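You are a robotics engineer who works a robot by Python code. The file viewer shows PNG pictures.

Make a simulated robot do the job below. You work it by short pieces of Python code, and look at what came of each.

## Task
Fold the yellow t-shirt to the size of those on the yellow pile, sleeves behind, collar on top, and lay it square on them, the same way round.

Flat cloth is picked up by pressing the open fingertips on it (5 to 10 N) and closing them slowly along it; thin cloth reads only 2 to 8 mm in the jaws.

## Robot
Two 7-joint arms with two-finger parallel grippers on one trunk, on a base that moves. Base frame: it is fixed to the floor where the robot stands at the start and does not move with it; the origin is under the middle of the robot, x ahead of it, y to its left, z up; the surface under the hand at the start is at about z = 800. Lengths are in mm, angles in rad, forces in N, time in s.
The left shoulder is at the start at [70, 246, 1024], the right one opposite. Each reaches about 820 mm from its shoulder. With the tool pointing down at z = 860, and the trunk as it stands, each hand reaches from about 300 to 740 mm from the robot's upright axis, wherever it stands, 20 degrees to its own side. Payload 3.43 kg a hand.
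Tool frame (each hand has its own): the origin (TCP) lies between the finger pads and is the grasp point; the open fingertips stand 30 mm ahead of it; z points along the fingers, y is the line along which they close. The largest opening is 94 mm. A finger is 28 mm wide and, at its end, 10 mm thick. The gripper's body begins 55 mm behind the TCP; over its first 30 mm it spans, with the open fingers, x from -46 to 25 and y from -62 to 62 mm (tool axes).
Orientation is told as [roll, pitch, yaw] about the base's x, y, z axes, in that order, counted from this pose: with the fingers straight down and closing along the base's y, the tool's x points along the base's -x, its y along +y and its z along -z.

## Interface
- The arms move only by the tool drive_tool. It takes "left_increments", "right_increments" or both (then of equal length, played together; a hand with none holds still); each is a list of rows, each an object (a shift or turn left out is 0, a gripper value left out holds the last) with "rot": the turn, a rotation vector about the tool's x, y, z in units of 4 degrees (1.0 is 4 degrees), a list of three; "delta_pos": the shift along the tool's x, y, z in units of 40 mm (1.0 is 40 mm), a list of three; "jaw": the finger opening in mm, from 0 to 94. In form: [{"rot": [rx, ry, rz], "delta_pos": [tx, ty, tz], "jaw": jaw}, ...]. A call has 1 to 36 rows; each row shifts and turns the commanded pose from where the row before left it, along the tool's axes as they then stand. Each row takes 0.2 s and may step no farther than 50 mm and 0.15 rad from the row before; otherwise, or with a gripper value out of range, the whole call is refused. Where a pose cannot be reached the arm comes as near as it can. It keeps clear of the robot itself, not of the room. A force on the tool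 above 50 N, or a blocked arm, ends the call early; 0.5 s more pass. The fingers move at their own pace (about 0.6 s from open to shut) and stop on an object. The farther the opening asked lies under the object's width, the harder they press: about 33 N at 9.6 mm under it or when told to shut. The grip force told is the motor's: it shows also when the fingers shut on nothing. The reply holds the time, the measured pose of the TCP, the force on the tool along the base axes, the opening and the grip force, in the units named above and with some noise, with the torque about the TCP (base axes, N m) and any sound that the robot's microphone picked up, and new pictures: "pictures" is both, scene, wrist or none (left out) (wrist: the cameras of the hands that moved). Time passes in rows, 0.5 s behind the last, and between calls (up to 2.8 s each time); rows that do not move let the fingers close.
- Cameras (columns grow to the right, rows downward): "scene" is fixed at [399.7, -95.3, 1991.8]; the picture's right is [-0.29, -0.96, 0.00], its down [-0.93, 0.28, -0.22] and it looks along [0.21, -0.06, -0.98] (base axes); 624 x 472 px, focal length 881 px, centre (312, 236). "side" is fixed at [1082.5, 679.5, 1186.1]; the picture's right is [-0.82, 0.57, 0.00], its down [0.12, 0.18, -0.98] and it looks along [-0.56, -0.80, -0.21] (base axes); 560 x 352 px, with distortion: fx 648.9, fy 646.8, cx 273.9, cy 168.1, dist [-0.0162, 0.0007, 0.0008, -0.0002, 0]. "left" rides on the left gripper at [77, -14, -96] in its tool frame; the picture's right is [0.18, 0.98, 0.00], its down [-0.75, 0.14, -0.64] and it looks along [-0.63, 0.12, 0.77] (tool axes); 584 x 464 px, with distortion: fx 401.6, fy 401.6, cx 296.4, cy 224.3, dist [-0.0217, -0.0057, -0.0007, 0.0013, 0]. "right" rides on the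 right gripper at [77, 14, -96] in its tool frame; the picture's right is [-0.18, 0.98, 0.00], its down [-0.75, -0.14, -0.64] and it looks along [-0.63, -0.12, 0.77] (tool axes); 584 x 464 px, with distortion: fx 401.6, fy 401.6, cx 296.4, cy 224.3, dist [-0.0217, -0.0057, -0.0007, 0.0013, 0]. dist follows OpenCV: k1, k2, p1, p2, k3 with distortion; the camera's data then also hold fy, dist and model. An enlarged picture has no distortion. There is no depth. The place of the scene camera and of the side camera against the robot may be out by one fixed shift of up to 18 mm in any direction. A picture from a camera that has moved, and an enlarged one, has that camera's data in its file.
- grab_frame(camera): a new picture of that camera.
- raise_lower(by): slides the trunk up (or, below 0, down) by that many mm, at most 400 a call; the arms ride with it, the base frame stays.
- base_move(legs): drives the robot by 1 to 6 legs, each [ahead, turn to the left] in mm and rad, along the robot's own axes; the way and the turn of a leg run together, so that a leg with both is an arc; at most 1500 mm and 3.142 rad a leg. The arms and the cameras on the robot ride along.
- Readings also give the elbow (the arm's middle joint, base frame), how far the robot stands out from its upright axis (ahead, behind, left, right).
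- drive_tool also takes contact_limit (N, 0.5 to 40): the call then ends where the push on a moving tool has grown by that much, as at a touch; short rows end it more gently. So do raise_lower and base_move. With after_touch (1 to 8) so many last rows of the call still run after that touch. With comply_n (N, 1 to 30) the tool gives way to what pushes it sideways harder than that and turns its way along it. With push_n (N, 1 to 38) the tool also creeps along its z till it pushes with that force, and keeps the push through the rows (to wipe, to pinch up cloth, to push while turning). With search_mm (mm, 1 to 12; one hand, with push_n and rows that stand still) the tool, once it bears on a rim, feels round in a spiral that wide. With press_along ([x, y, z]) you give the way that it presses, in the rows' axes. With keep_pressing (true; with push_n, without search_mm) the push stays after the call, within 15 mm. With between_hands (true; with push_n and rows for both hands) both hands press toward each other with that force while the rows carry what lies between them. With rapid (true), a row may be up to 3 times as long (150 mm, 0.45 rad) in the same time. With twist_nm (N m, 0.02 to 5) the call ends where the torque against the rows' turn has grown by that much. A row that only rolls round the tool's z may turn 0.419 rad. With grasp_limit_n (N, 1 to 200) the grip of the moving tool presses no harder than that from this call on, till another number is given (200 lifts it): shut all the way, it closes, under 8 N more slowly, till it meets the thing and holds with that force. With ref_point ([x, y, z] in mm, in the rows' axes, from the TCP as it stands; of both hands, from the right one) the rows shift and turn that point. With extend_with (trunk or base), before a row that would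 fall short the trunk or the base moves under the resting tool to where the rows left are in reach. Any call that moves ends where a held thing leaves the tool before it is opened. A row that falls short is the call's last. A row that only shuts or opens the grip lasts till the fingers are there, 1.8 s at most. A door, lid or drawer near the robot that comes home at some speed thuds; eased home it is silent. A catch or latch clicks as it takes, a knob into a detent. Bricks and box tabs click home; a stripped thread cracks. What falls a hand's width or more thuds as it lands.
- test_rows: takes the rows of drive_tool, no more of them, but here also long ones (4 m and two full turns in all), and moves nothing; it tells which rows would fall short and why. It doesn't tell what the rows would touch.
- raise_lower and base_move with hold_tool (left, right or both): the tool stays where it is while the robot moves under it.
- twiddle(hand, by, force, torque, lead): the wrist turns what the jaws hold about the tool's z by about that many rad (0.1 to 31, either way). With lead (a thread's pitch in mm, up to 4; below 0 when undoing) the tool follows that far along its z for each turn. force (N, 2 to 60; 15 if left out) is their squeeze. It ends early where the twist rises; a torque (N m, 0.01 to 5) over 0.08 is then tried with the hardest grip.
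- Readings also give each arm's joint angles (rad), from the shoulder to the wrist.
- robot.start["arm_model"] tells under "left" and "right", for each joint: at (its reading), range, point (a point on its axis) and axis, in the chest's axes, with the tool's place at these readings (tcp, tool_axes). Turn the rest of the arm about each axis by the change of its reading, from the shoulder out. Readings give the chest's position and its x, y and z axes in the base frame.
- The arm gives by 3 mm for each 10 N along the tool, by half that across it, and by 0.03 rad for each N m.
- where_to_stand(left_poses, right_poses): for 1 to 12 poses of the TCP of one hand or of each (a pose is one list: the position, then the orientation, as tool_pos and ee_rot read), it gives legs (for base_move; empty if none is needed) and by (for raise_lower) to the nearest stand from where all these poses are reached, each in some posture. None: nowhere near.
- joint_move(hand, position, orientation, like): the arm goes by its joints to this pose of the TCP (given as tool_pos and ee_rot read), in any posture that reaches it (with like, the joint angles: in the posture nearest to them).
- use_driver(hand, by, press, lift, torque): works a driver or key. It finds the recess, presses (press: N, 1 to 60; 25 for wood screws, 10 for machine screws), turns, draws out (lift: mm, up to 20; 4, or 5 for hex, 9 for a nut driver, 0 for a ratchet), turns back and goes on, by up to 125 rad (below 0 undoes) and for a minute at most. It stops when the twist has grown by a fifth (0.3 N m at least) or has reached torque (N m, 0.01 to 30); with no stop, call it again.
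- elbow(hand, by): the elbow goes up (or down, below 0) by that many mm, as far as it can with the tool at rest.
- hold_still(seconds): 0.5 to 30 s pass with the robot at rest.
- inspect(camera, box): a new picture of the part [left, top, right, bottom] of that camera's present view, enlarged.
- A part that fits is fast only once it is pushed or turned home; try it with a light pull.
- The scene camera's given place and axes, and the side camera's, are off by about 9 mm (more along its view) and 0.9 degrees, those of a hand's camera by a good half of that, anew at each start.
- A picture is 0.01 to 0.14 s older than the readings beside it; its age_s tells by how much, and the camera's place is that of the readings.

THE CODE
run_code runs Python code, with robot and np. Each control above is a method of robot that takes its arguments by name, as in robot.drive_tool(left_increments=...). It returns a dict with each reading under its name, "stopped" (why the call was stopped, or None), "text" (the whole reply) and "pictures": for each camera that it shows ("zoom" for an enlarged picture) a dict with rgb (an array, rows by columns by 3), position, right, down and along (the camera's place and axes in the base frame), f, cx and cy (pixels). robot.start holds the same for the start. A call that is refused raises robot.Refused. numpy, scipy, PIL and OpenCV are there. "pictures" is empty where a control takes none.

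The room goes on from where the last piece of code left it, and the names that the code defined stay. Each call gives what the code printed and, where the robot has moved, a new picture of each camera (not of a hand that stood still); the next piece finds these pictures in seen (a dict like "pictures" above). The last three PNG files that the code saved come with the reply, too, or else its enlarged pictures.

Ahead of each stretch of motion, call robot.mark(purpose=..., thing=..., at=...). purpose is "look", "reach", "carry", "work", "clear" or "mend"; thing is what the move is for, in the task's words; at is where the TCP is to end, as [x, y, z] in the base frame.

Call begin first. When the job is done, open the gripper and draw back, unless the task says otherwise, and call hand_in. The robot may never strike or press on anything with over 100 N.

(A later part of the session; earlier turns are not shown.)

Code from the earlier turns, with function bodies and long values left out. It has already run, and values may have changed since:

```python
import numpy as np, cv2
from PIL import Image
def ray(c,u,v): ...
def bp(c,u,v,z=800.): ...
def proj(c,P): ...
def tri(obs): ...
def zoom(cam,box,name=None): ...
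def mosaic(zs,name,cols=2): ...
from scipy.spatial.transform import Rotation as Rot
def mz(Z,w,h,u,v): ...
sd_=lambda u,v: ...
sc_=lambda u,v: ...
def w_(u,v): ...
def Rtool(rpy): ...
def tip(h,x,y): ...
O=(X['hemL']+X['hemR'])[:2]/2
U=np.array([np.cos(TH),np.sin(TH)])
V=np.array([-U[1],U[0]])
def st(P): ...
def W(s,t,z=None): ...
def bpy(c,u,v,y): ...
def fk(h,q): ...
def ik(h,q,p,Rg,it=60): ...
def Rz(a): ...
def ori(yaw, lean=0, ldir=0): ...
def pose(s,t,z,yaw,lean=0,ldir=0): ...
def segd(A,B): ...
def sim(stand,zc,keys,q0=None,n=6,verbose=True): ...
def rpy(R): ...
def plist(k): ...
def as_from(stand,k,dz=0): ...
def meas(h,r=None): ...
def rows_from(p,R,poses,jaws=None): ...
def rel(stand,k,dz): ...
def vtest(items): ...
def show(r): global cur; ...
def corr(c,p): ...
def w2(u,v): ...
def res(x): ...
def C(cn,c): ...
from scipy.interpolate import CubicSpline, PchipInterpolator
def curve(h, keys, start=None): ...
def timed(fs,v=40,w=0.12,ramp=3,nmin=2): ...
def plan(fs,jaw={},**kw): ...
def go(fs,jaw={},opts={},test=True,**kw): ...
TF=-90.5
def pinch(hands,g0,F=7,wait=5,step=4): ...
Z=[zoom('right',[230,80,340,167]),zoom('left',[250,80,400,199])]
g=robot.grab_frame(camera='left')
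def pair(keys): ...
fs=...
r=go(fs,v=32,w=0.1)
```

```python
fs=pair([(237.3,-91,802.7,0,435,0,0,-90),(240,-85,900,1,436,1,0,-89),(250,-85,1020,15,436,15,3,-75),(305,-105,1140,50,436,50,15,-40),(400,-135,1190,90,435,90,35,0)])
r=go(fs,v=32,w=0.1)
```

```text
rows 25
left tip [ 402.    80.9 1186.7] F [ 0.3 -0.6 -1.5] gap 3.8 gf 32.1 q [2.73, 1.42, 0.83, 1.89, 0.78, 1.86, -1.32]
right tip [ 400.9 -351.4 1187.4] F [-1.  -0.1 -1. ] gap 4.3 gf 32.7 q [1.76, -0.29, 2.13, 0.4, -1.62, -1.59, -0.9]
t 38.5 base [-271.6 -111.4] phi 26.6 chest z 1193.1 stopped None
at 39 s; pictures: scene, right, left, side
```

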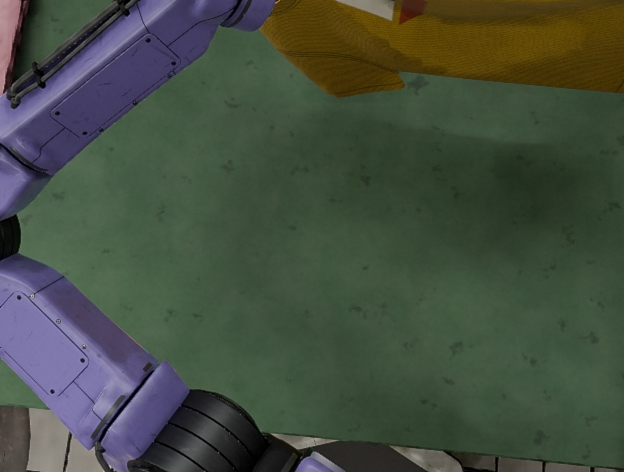

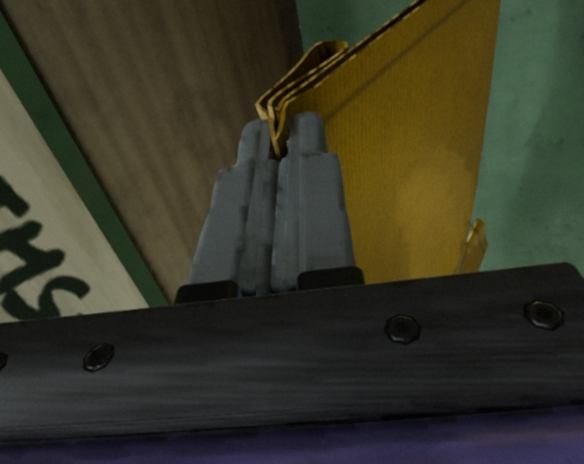

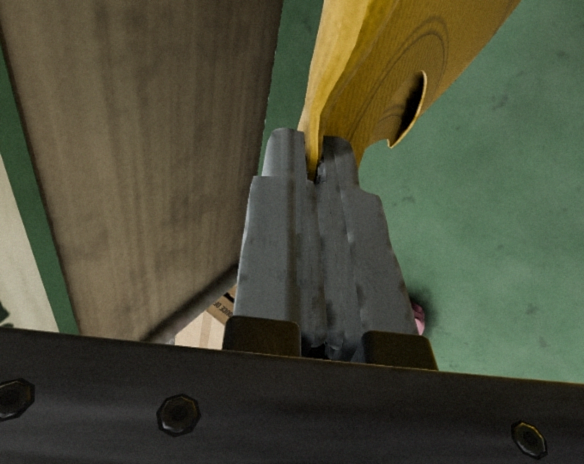

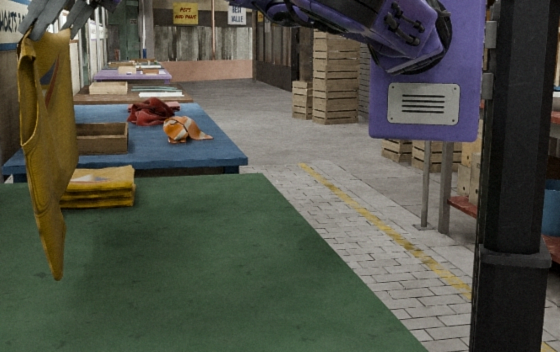

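```python
P,e=tri([(C('side',seen['side']),58,281),(C('scene',seen['scene']),337,97)]);print('sleeve tip',st(P),e)
robot.mark(purpose='work',thing='yellow t-shirt, turn over',at=[float(a) for a in meas('left')[0]])
r=robot.base_move(legs=[[0,float(np.radians(26.6))]],hold_tool='both');show(r)
```

```text
sleeve tip [392.7  -5.8 832. ] [np.float64(1.7011585911591471), np.float64(1.7011585911593348)]
left tip [ 401.7   79.5 1187.2] F [ 0.5 -0.7 -1. ] gap 3.8 gf 33.1 q [2.19, 0.62, 1.18, 1.41, 1.24, 1.41, -1.19]
right tip [ 399.9 -352.8 1188.1] F [ 0.2 -0.5 -1. ] gap 4.3 gf 33.1 q [1.55, 0.68, 2.11, 1.43, -1.42, -1.96, -0.32]
t 44.5 base [-273.2 -110.8] phi 0.4 chest z 1194.3 stopped None
at 45 s; pictures: scene, side
```

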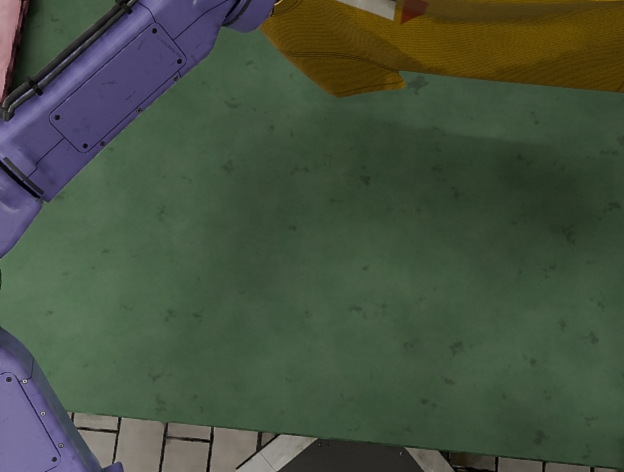

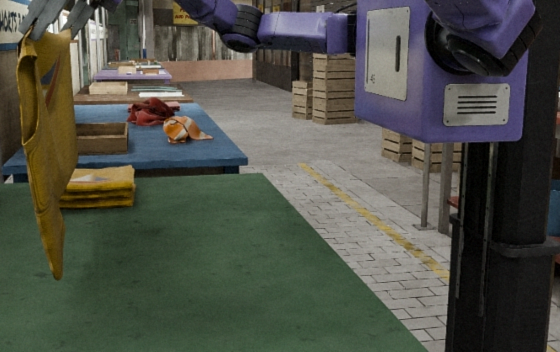

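```python
robot.mark(purpose='work',thing='yellow t-shirt, lay face down with one side folded',at=[float(a) for a in W(25,81,843)])
fs=pair([(400.8,-136.5,1187.6,90,433,90,35,0),(390,-136,1158,90,435,90,35,0),(333,-136,1124,90,436,90,34,0),(235,-136,1040,90,437,90,30,0),(130,-136,930,90,437,90,23,0),(62,-136,850,90,437,90,15,0),(30,-136,813,90,437,90,10,0)])
r=go(fs,v=26,w=0.1)
```

```text
NOT RUN 23 right hand would fall short: row 18 (row 18: joint 4 at its end (1 is at the shoulder); short by 27.0 mm and 0.035 rad; another posture of the arm reaches the last pose; with extend_with the robot looks for a place from which the rows are in reach)
at 46 s; pictures: scene, side
```

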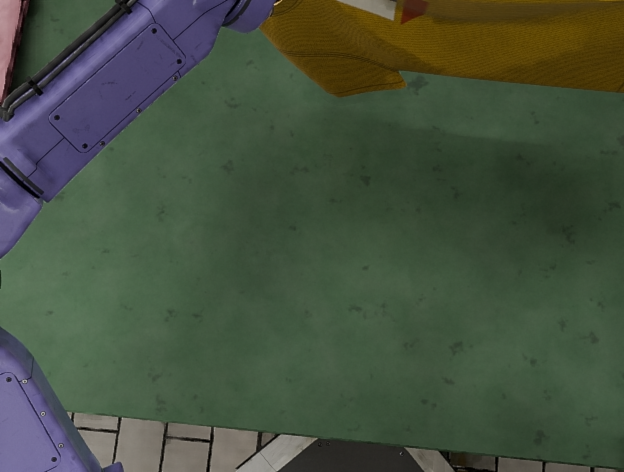

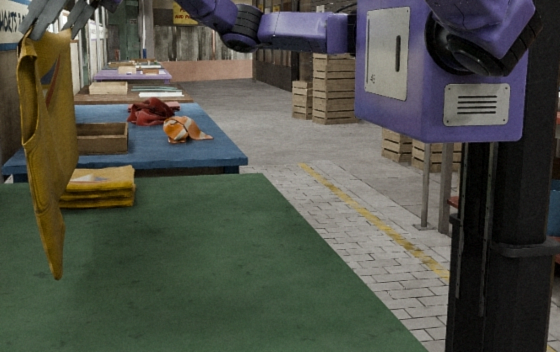

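```python
fs=pair([(400.8,-136.5,1187.6,90,433,90,35,0),(392,-136,1158,90,435,90,33,0),(337,-134,1124,90,436,90,27,0),(240,-131,1040,90,437,90,15,0),(135,-128,930,90,437,90,6,0),(66,-127,850,90,437,90,3,0),(33,-127,813,90,437,90,5,0)])
r=go(fs,v=26,w=0.1)
```

```text
rows 23
left tip [ 32.3  90.8 814.1] F [ 0.4 -1.1  0.4] gap 3.8 gf 33.1 q [1.79, 1.04, 0.7, 2.44, 0.65, 1.24, -0.39]
right tip [  32.6 -345.1  813.2] F [0.2 0.  0.3] gap 4.3 gf 32.9 q [0.86, 1.32, 1.65, 2.44, -1.79, -1.53, 0.08]
t 52.0 base [-273.2 -110.8] phi 0.4 chest z 1194.2 stopped None
at 52 s; pictures: scene, right, left, side
```

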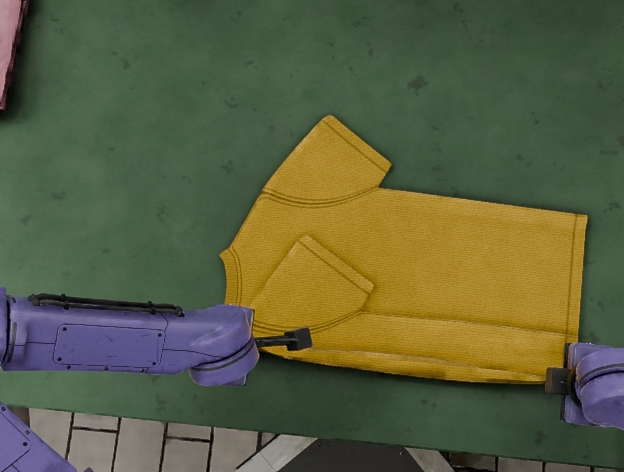

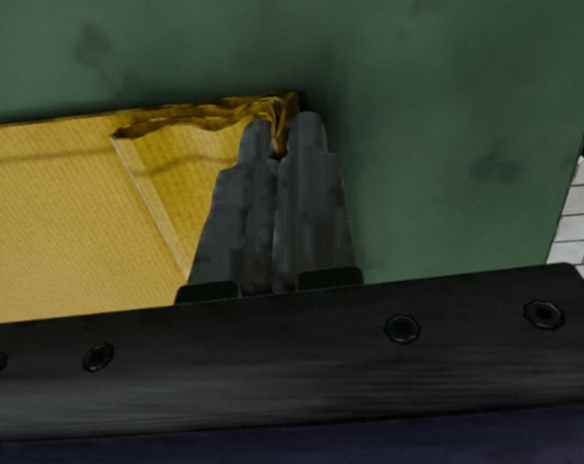

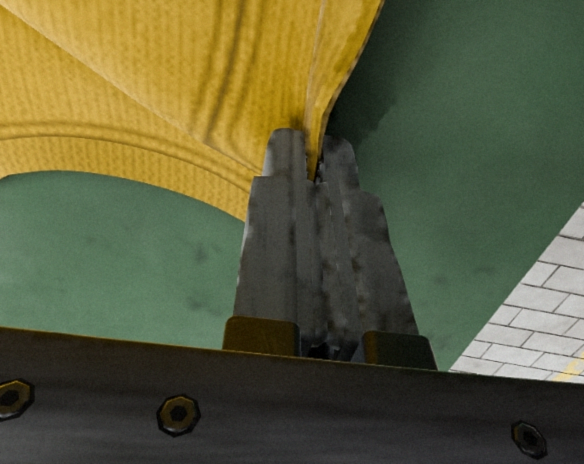

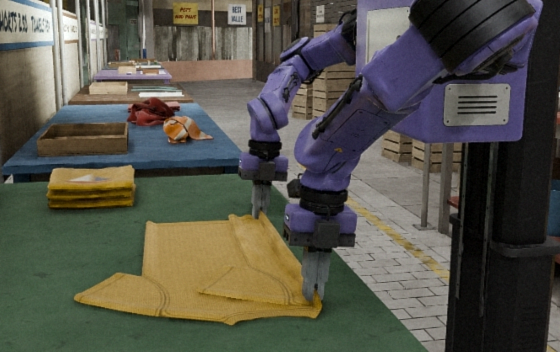

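```python
def topview(c,name,s0=-100,s1=520,t0=-460,t1=200,z=804,k=1.6,marks=[]):
    ss=np.arange(s1,s0,-1/k);tt=np.arange(t1,t0,-1/k)
    T,Sg=np.meshgrid(tt,ss);P=O+Sg[...,None]*U+T[...,None]*V
    P=np.concatenate([P,np.full(Sg.shape+(1,),z)],-1).reshape(-1,3)
    uv=proj(c,P).reshape(Sg.shape+(2,)).astype(np.float32)
    im=cv2.remap(c['rgb'],uv[...,0],uv[...,1],cv2.INTER_CUBIC);ov=im.copy()
    for s in range(int(np.ceil(s0/50))*50,s1,50):
        y=int(round((s1-s)*k));cv2.line(ov,(0,y),(im.shape[1],y),(255,255,255),1);cv2.putText(im,str(s),(2,y-2),0,.45,(255,255,255),1);cv2.putText(ov,str(s),(2,y-2),0,.45,(255,255,255),1)
    for t in range(int(np.ceil(t0/50))*50,t1,50):
        x_=int(round((t1-t)*k));cv2.line(ov,(x_,0),(x_,im.shape[0]),(255,255,255),1);cv2.putText(im,str(t),(x_+2,12),0,.45,(255,255,255),1);cv2.putText(ov,str(t),(x_+2,12),0,.45,(255,255,255),1)
    im=cv2.addWeighted(im,.75,ov,.25,0)
    for s,t in marks: cv2.circle(im,(int((t1-t)*k),int((s1-s)*k)),4,(255,0,0),-1)
    Image.fromarray(im).save(name+'.png')
zc=C('scene',zoom('scene',[190,90,610,408]))
topview(zc,'a',s0=-40,s1=440,t0=-420,t1=180,k=2)
c=C('scene',seen['scene'])
for k,p in dict(tip=(329,115),cuffLo=(392,163),pit=(379,187),hemFar=(587,214),sh=(262,192),colFar=(220,253),neck=(229,248),flapTip=(303,235),flapCuff=(375,288),flapPit=(362,311),flapHem=(565,333),ridge=(430,380)).items(): print(k,st(bp(c,*p,804)))
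```

```text
tip [373.4   3.4 804. ]
cuffLo [311.  -92.5 804. ]
pit [274.  -77.3 804. ]
hemFar [ 264.5 -369.3  804. ]
sh [250.   85.8 804. ]
colFar [157.  133.6 804. ]
neck [165.3 122.1 804. ]
flapTip [194.2  21.9 804. ]
flapCuff [130.2 -84.3 804. ]
flapPit [ 96.7 -69.5 804. ]
flapHem [  95.1 -345.8  804. ]
ridge [  13.5 -168.7  804. ]
at 52 s; pictures: a.png
```

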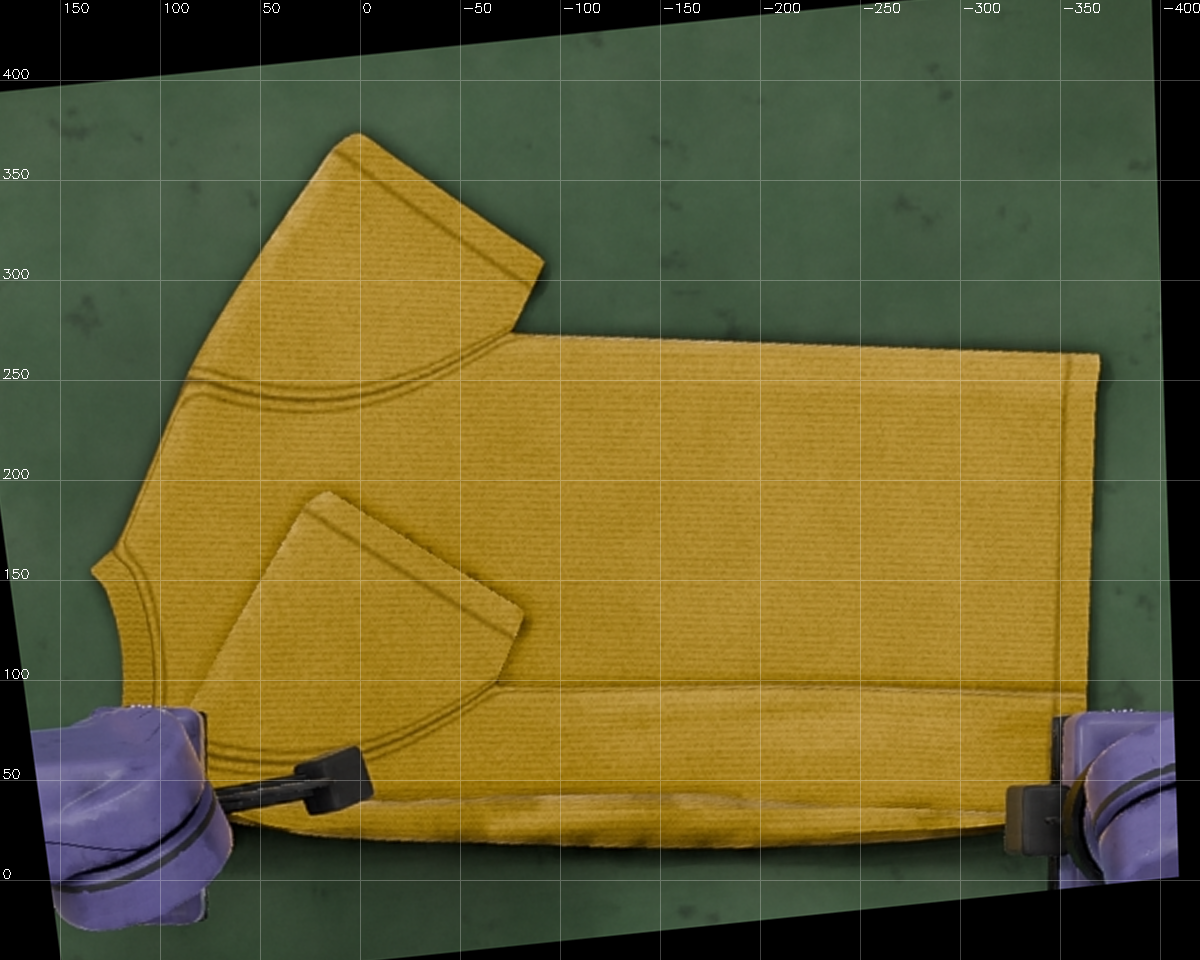

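```python
robot.mark(purpose='clear',thing='yellow t-shirt, first fold',at=[float(a) for a in W(30,91,885)])
fs={'left':curve('left',[(24,91,817,90,0),(24,88,858,90,0),(180,35,885,90,0),(320,-12,850,89,0),(330,-15,822,88,0)]),
    'right':curve('right',[(24,-345,817,90,0),(24,-345,858,90,0),(140,-347,875,90,0),(228,-349,848,89,0),(235,-349,822,88,0)])}
pl=plan(fs,v=40,ramp=4)
for k in pl:
    pl[k]=[{'jaw':48.}]+pl[k]; pl[k][-5]['jaw']=36.
t=robot.test_rows(**pl);print(t['text'])
if not any('would fall short' in k for k in t):
    n=7
    r=robot.drive_tool(**pl);show(r)
```

```text
every row is in reach
left tip [330.  -15.4 821. ] F [ 0.3 -0.5  0.8] gap 36.2 gf 0.0 q [1.54, 0.23, 1.09, 1.01, 1.43, 1.35, -1.24]
right tip [ 234.9 -348.8  822.3] F [ 0.3 -0.5 -0.2] gap 35.6 gf 0.1 q [1.03, 0.85, 1.84, 1.65, -1.39, -1.75, -0.23]
t 56.2 base [-273.2 -110.8] phi 0.4 chest z 1194.3 stopped None
at 56 s; pictures: scene, right, left, side
```

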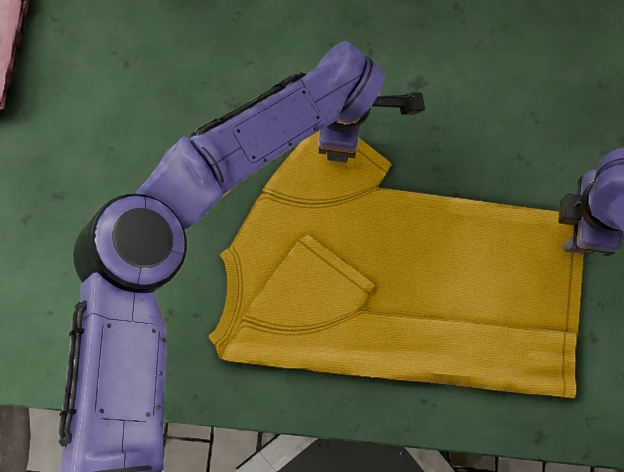

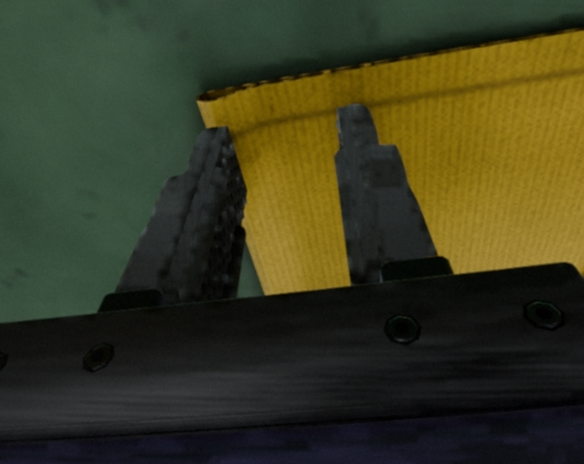

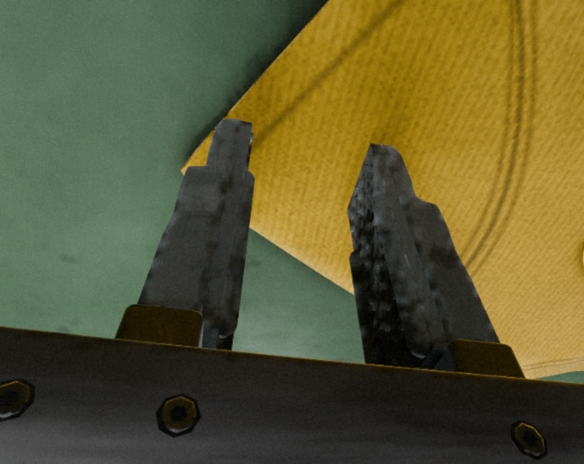

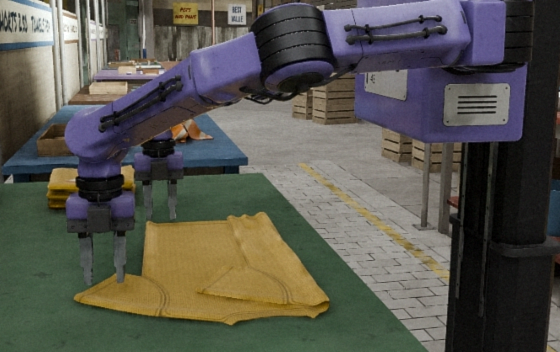

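```python
zc=C('scene',zoom('scene',[190,100,610,418]))
topview(zc,'a',s0=-40,s1=440,t0=-420,t1=180,k=2,z=806)
cl,cr=C('left',seen['left']),C('right',seen['right'])
print('hem corner',st(bp(cr,197,100,804)),'hem',st(bp(cr,570,31,804)),'side',st(bp(cr,265,293,804)))
print('tip',st(bp(cl,181,168,804)),'cuff',st(bp(cl,328,0,804)))
def ymask(im):
    h=cv2.cvtColor(im,cv2.COLOR_RGB2HSV);return (h[...,0]>14)&(h[...,0]<32)&(h[...,1]>130)&(h[...,2]>60)
def edge_s(c,t,s0,s1,z=806):
    ss=np.arange(s0,s1,.5);uv=proj(c,[W(s,t,z) for s in ss]).round().astype(int)
    ok=(uv[:,0]>=0)&(uv[:,1]>=0)&(uv[:,0]<c['rgb'].shape[1])&(uv[:,1]<c['rgb'].shape[0]);uv=uv[ok];ss=ss[ok]
    m=ymask(c['rgb'])[uv[:,1],uv[:,0]]
    return (ss[m].min(),ss[m].max()) if m.any() else None
for t in range(100,-361,-40): print(t,edge_s(zc,t,-40,400))
```

```text
hem corner [ 265.4 -370.4  804. ] hem [ 132.3 -367.2  804. ] side [ 269.2 -257.3  804. ]
tip [373.    3.1 804. ] cuff [326.9 -65.  804. ]
100 (np.float64(10.0), np.float64(221.5))
60 (np.float64(10.5), np.float64(299.5))
20 (np.float64(10.5), np.float64(344.0))
-20 (np.float64(9.0), np.float64(304.5))
-60 (np.float64(9.5), np.float64(332.0))
-100 (np.float64(10.0), np.float64(272.0))
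-140 (np.float64(10.0), np.float64(271.5))
-180 (np.float64(10.5), np.float64(269.5))
-220 (np.float64(10.0), np.float64(267.5))
-260 (np.float64(9.5), np.float64(267.0))
-300 (np.float64(9.5), np.float64(265.0))
-340 (np.float64(10.0), np.float64(247.0))
at 56 s; pictures: a.png
```

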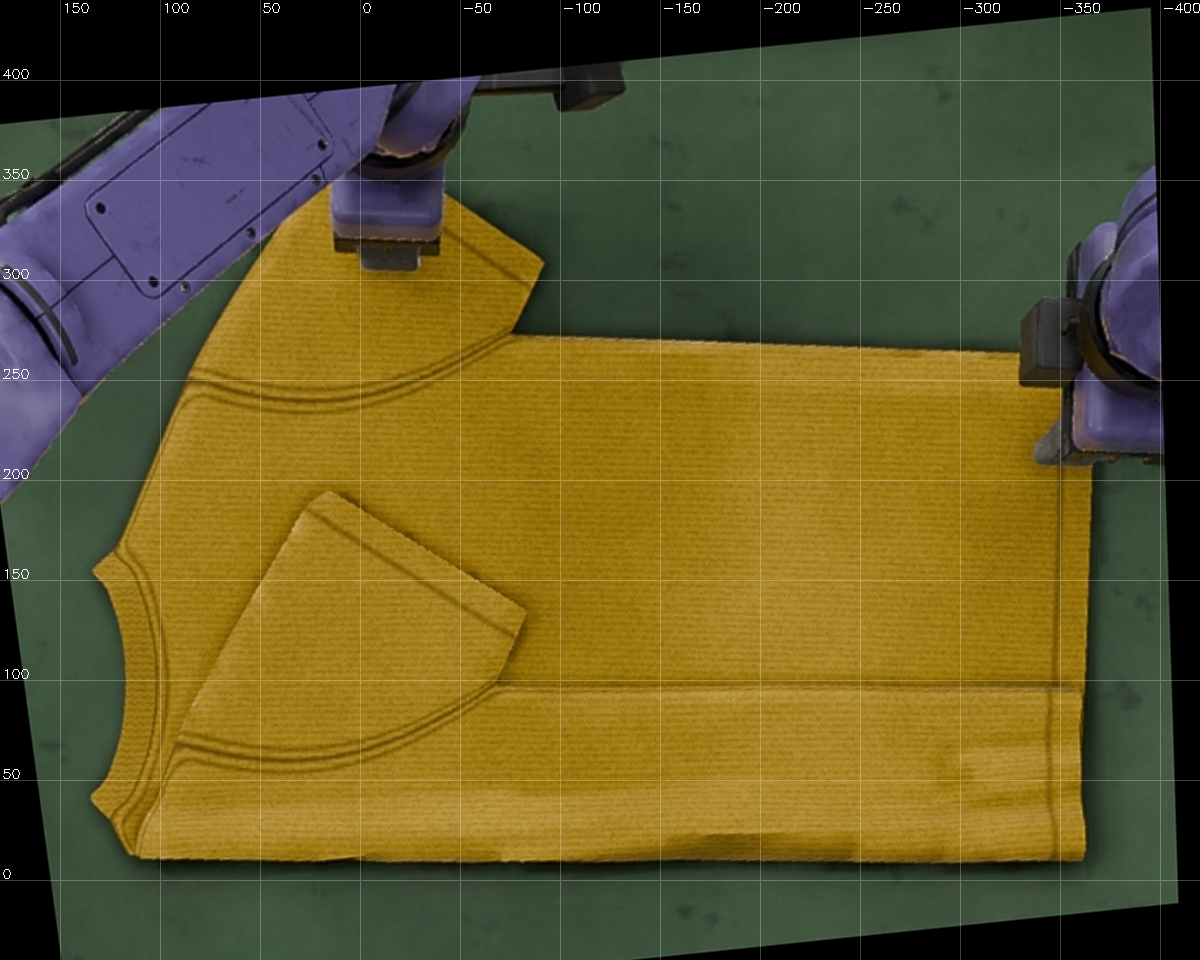

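```python
robot.mark(purpose='reach',thing='yellow t-shirt, far sleeve and hem corner',at=[float(a) for a in W(330,-15,832)])
r=go({'left':curve('left',[(330,-15,807,88)]),'right':curve('right',[(239,-350,807,88)])},v=12,ramp=1.5)
def pinch2(sg,g0,F=7,wait=5,step=3):
    # sg: per hand, the share of half the closing by which the hand shifts along its y
    pl={}
    for h,k in sg.items():
        rows=[{'delta_pos':[0,0,0]} for _ in range(wait)];g=g0
        for g1 in list(np.arange(g0-step,11.9,-step)):
            rows.append({'jaw':float(g1),'delta_pos':[0,k*(g-g1)/2/40,0]});g=g1
        rows.append({'jaw':0.,'delta_pos':[0,k*(g-5)/2/40,0]})
        rows+=[{'jaw':0.,'delta_pos':[0,0,0]} for _ in range(4)]
        pl[h+'_increments']=rows
    r=robot.drive_tool(**pl,push_n=F);show(r);return r
robot.mark(purpose='work',thing='yellow t-shirt, pinch up',at=[float(a) for a in W(314,-15,832)])
r=pinch2({'left':1,'right':1},36)
```

```text
rows 3
left tip [329.6 -14.9 806.9] F [-0.1 -0.6  0.6] gap 36.2 gf 0.1 q [1.51, 0.21, 1.09, 0.97, 1.44, 1.34, -1.26]
right tip [ 239.1 -350.6  806.8] F [0.2 0.  0.7] gap 35.6 gf 0.1 q [1.02, 0.84, 1.82, 1.62, -1.43, -1.71, -0.26]
t 57.2 base [-273.2 -110.8] phi 0.4 chest z 1194.3 stopped None
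left tip [315.3 -14.  802.5] F [ 1.5 -1.8  7.1] gap 2.7 gf 32.4 q [1.52, 0.25, 1.08, 1.06, 1.41, 1.31, -1.19]
right tip [ 224.8 -349.7  803. ] F [ 1.7 -0.7  7.1] gap 4.1 gf 4.8 q [1.01, 0.87, 1.8, 1.67, -1.45, -1.68, -0.24]
t 61.1 base [-273.2 -110.8] phi 0.4 chest z 1194.3 stopped None
at 61 s; pictures: scene, right, left, side
```

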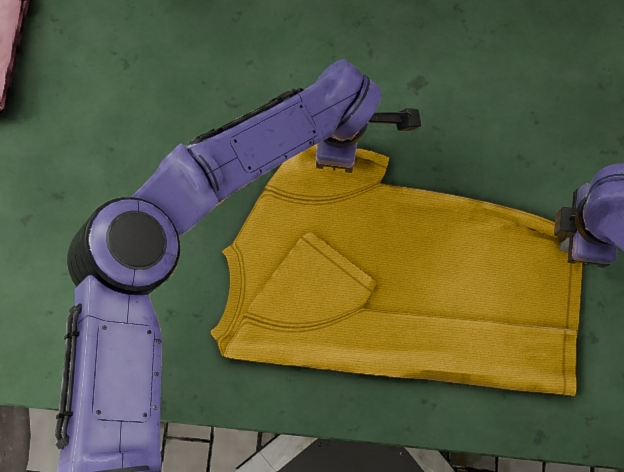

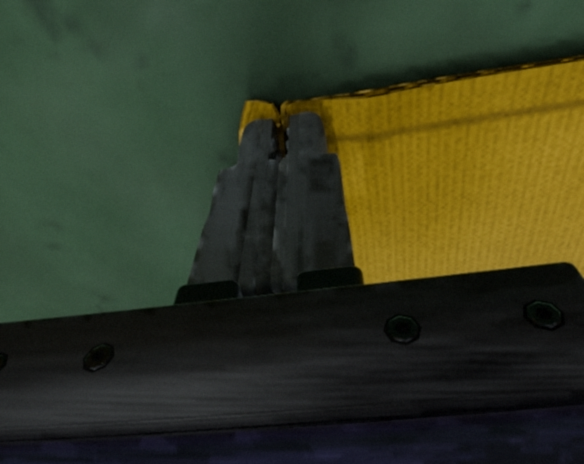

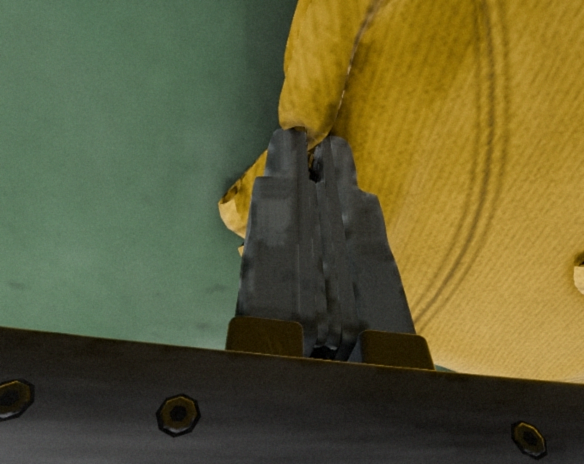

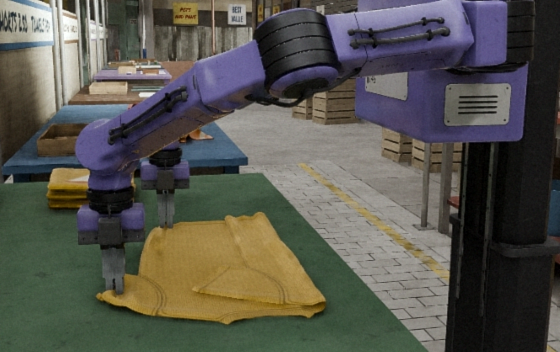

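```python
Z=[zoom('right',[230,80,340,167]),zoom('left',[200,80,400,239])];mosaic(Z,'b')
zc=C('scene',zoom('scene',[190,100,610,418]))
topview(zc,'a',s0=-40,s1=440,t0=-420,t1=180,k=2,z=806)
print([(t,edge_s(zc,t,-40,400)[0]) for t in range(100,-361,-60)])
```

```text
[(100, np.float64(14.5)), (40, np.float64(13.5)), (-20, np.float64(13.5)), (-80, np.float64(12.5)), (-140, np.float64(13.5)), (-200, np.float64(13.5)), (-260, np.float64(12.5)), (-320, np.float64(12.5))]
at 61 s; pictures: b.png, a.png
```

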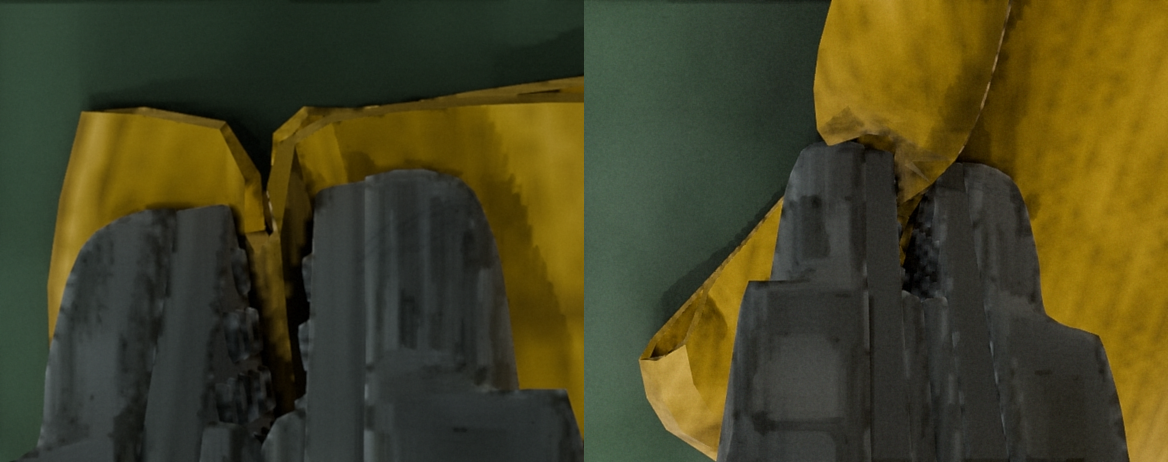

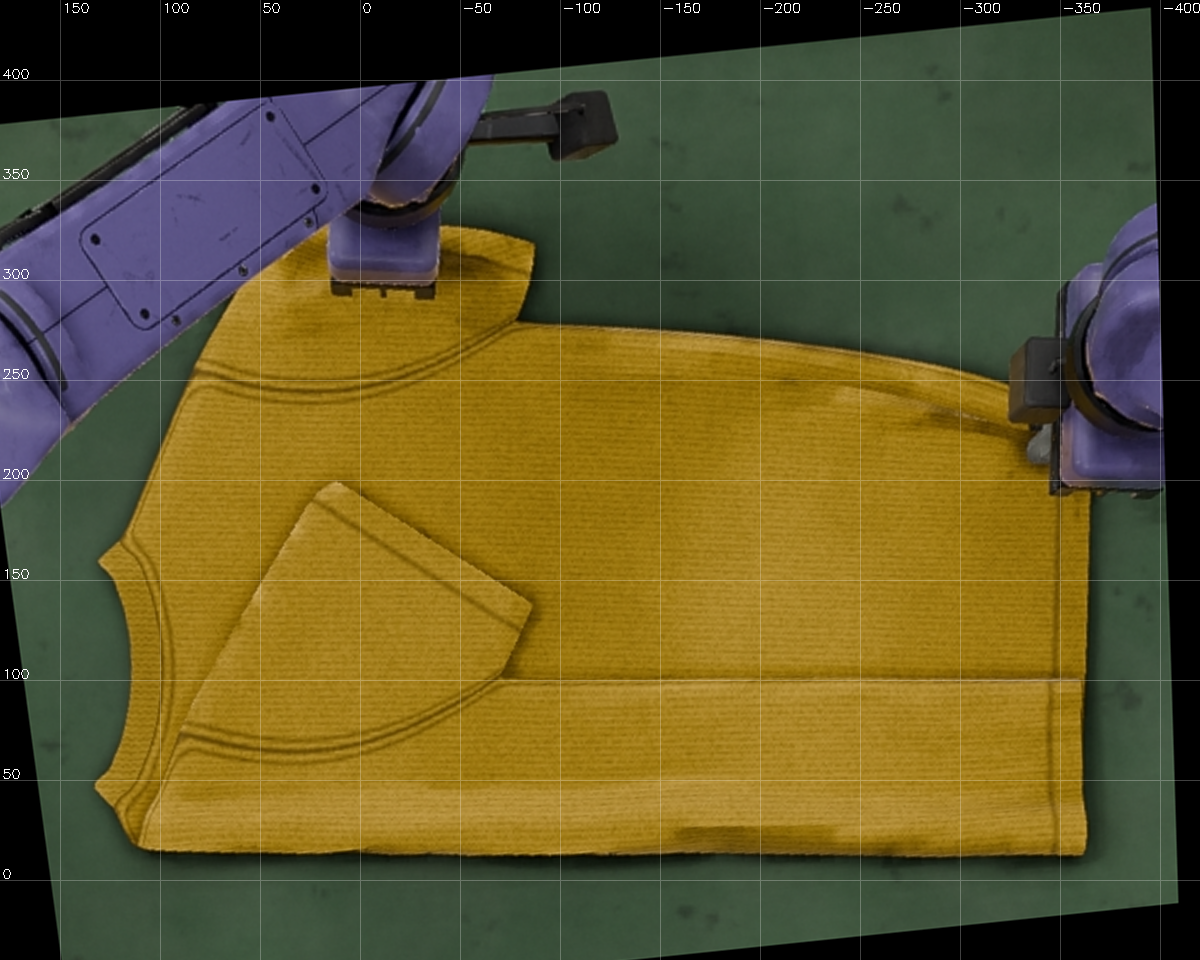

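```python
robot.mark(purpose='work',thing='yellow t-shirt, fold second side',at=[float(a) for a in W(82,-9,852)])
fs={'left':curve('left',[(301,-14,850,88,4),(256,-13,895,88,11),(195,-11,910,88,19),(135,-10,880,88,28),(99,-9,827,88,35)]),
    'right':curve('right',[(222,-350,820,88,6),(212,-350,834,88,15),(198,-349.5,839,88,25),(183,-349,835,88,34),(171,-349,826,88,40)])}
r=go(fs,v=22,w=0.07)
```

```text
rows 18
left tip [ 98.2  -9.  824.5] F [ 0.8 -0.5 -0.9] gap 2.7 gf 32.6 q [1.74, 0.42, 0.72, 2.36, 0.06, 1.52, 0.26]
right tip [ 170.1 -349.4  822.8] F [-0.1 -0.6 -0.7] gap 3.8 gf 4.2 q [0.74, 1.25, 1.7, 2.3, -2.6, -1.25, 0.24]
t 65.2 base [-273.2 -110.8] phi 0.4 chest z 1193.5 stopped None
at 65 s; pictures: scene, right, left, side
```

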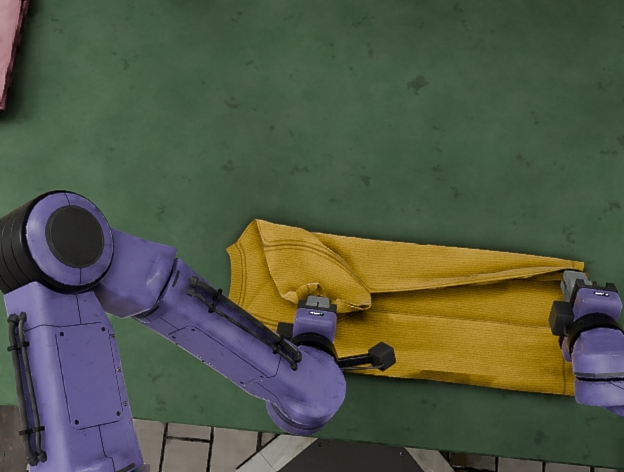

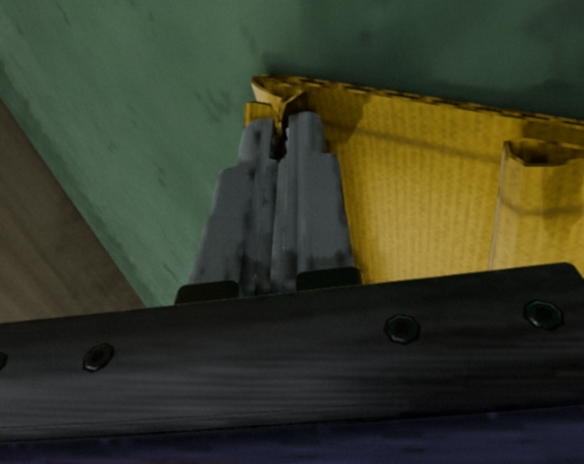

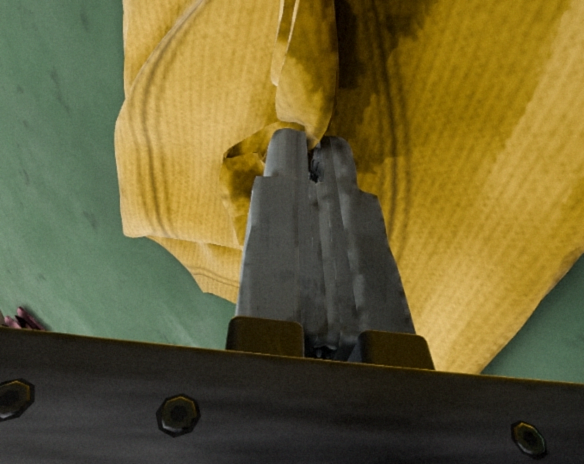

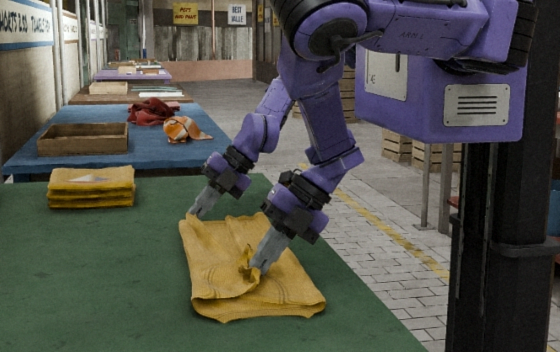

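```python
zc=C('scene',zoom('scene',[200,150,610,460]))
topview(zc,'a',s0=-40,s1=280,t0=-420,t1=180,k=2,z=808)
print([(t,edge_s(zc,t,-40,400,808)) for t in range(100,-361,-40)])
Z=[zoom('side',[160,190,340,330]),zoom('right',[200,40,400,199])];mosaic(Z,'b')
```

```text
[(100, (np.float64(87.0), np.float64(199.0))), (60, (np.float64(63.0), np.float64(206.0))), (20, (np.float64(88.0), np.float64(201.5))), (-20, (np.float64(110.0), np.float64(199.0))), (-60, (np.float64(13.0), np.float64(197.5))), (-100, (np.float64(13.0), np.float64(198.0))), (-140, (np.float64(13.5), np.float64(198.5))), (-180, (np.float64(14.5), np.float64(199.0))), (-220, (np.float64(13.0), np.float64(199.0))), (-260, (np.float64(12.0), np.float64(198.5))), (-300, (np.float64(12.0), np.float64(198.0))), (-340, (np.float64(12.5), np.float64(196.5)))]
at 65 s; pictures: a.png, b.png
```

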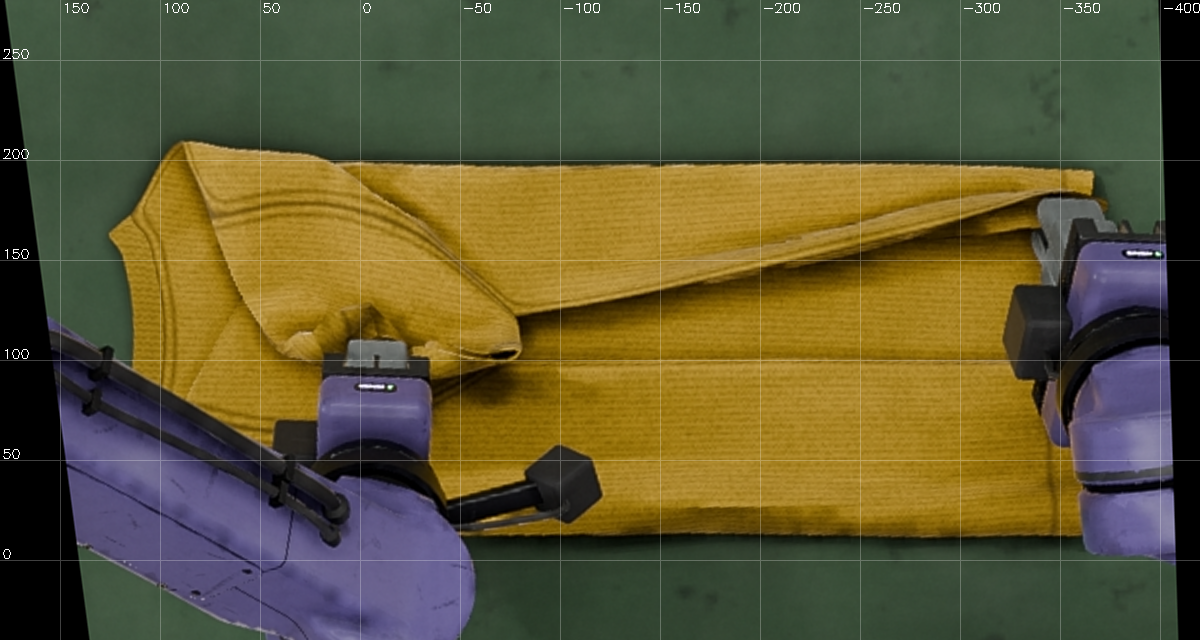

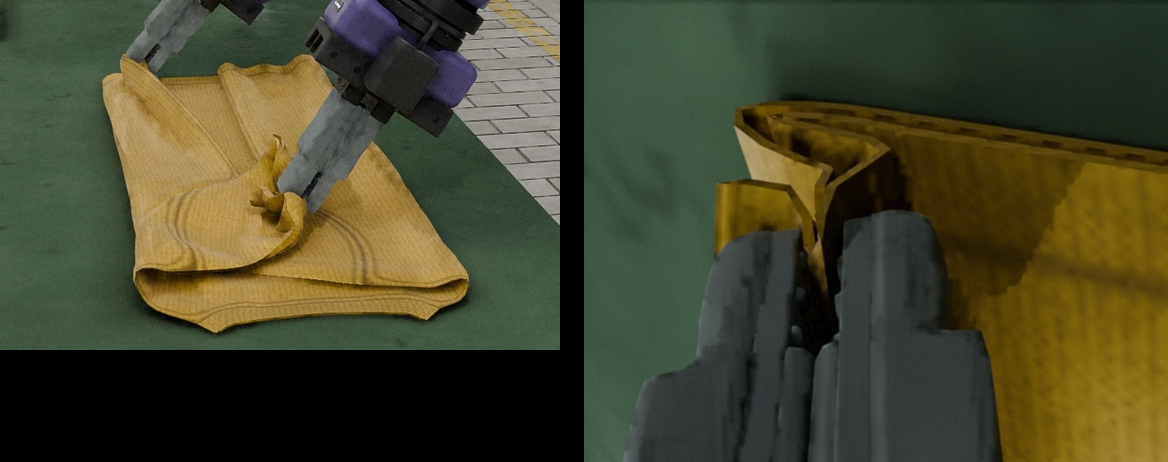

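```python
robot.mark(purpose='clear',thing='yellow t-shirt, second fold',at=[float(a) for a in W(60,-30,925)])
fs={'left':curve('left',[(84,-9,836,88,34),(66,-12,860,88,25),(62,-30,895,88,8)]),
    'right':curve('right',[(156,-349,835,88,38),(140,-349,858,88,28),(140,-349,893,88,10)])}
pl=plan(fs,v=18,w=0.09,ramp=2)
for k in pl: pl[k]=[{'jaw':28.}]+pl[k]; pl[k][2]['jaw']=42.
t=robot.test_rows(**pl);print(t['text'])
if not any('would fall short' in k for k in t):
    r=robot.drive_tool(**pl);show(r)
```

```text
every row is in reach
left tip [ 61.7 -30.3 894.4] F [ 0.4 -0.6 -0.3] gap 41.6 gf 0.0 q [1.85, 0.61, 1.04, 2.35, 0.94, 1.38, -0.23]
right tip [ 140.1 -349.2  893.4] F [ 0.  -0.2 -0.4] gap 41.6 gf 0.0 q [1.0, 1.22, 1.89, 2.27, -1.48, -1.72, 0.03]
t 68.2 base [-273.2 -110.8] phi 0.4 chest z 1194.3 stopped None
at 68 s; pictures: scene, right, left, side
```

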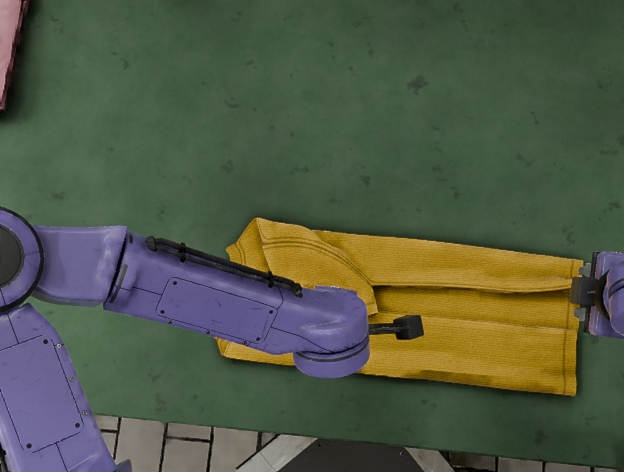

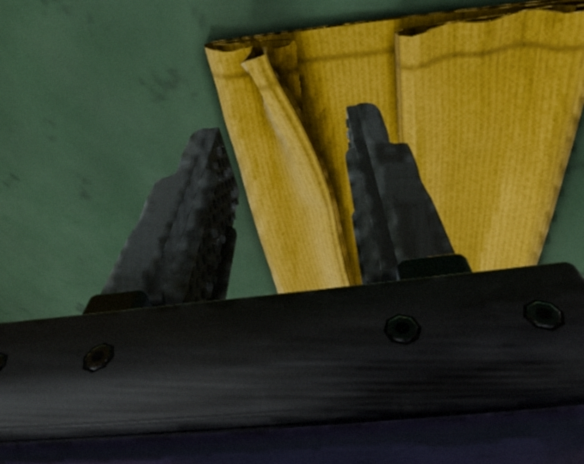

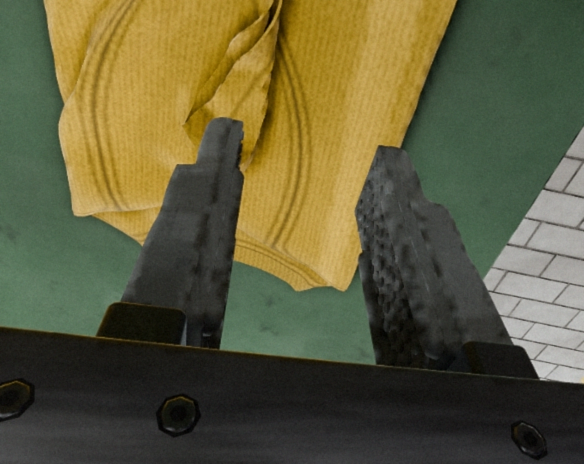

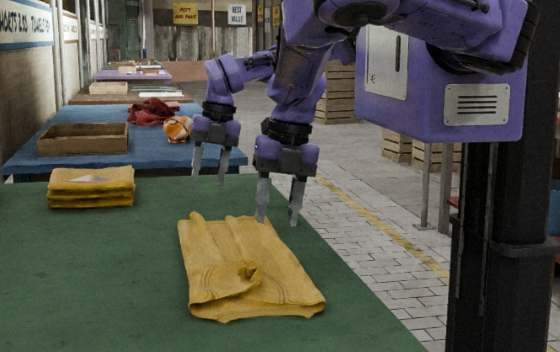

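```python
zc=C('scene',zoom('scene',[200,150,610,460]))
topview(zc,'a',s0=-40,s1=280,t0=-420,t1=180,k=2,z=808)
Z=[zoom('side',[165,235,335,335]),zoom('right',[190,0,420,183]),zoom('left',[130,0,350,175]),zoom('side',[165,195,285,265])];mosaic(Z,'b')
```

```text
at 68 s; pictures: a.png, b.png
```

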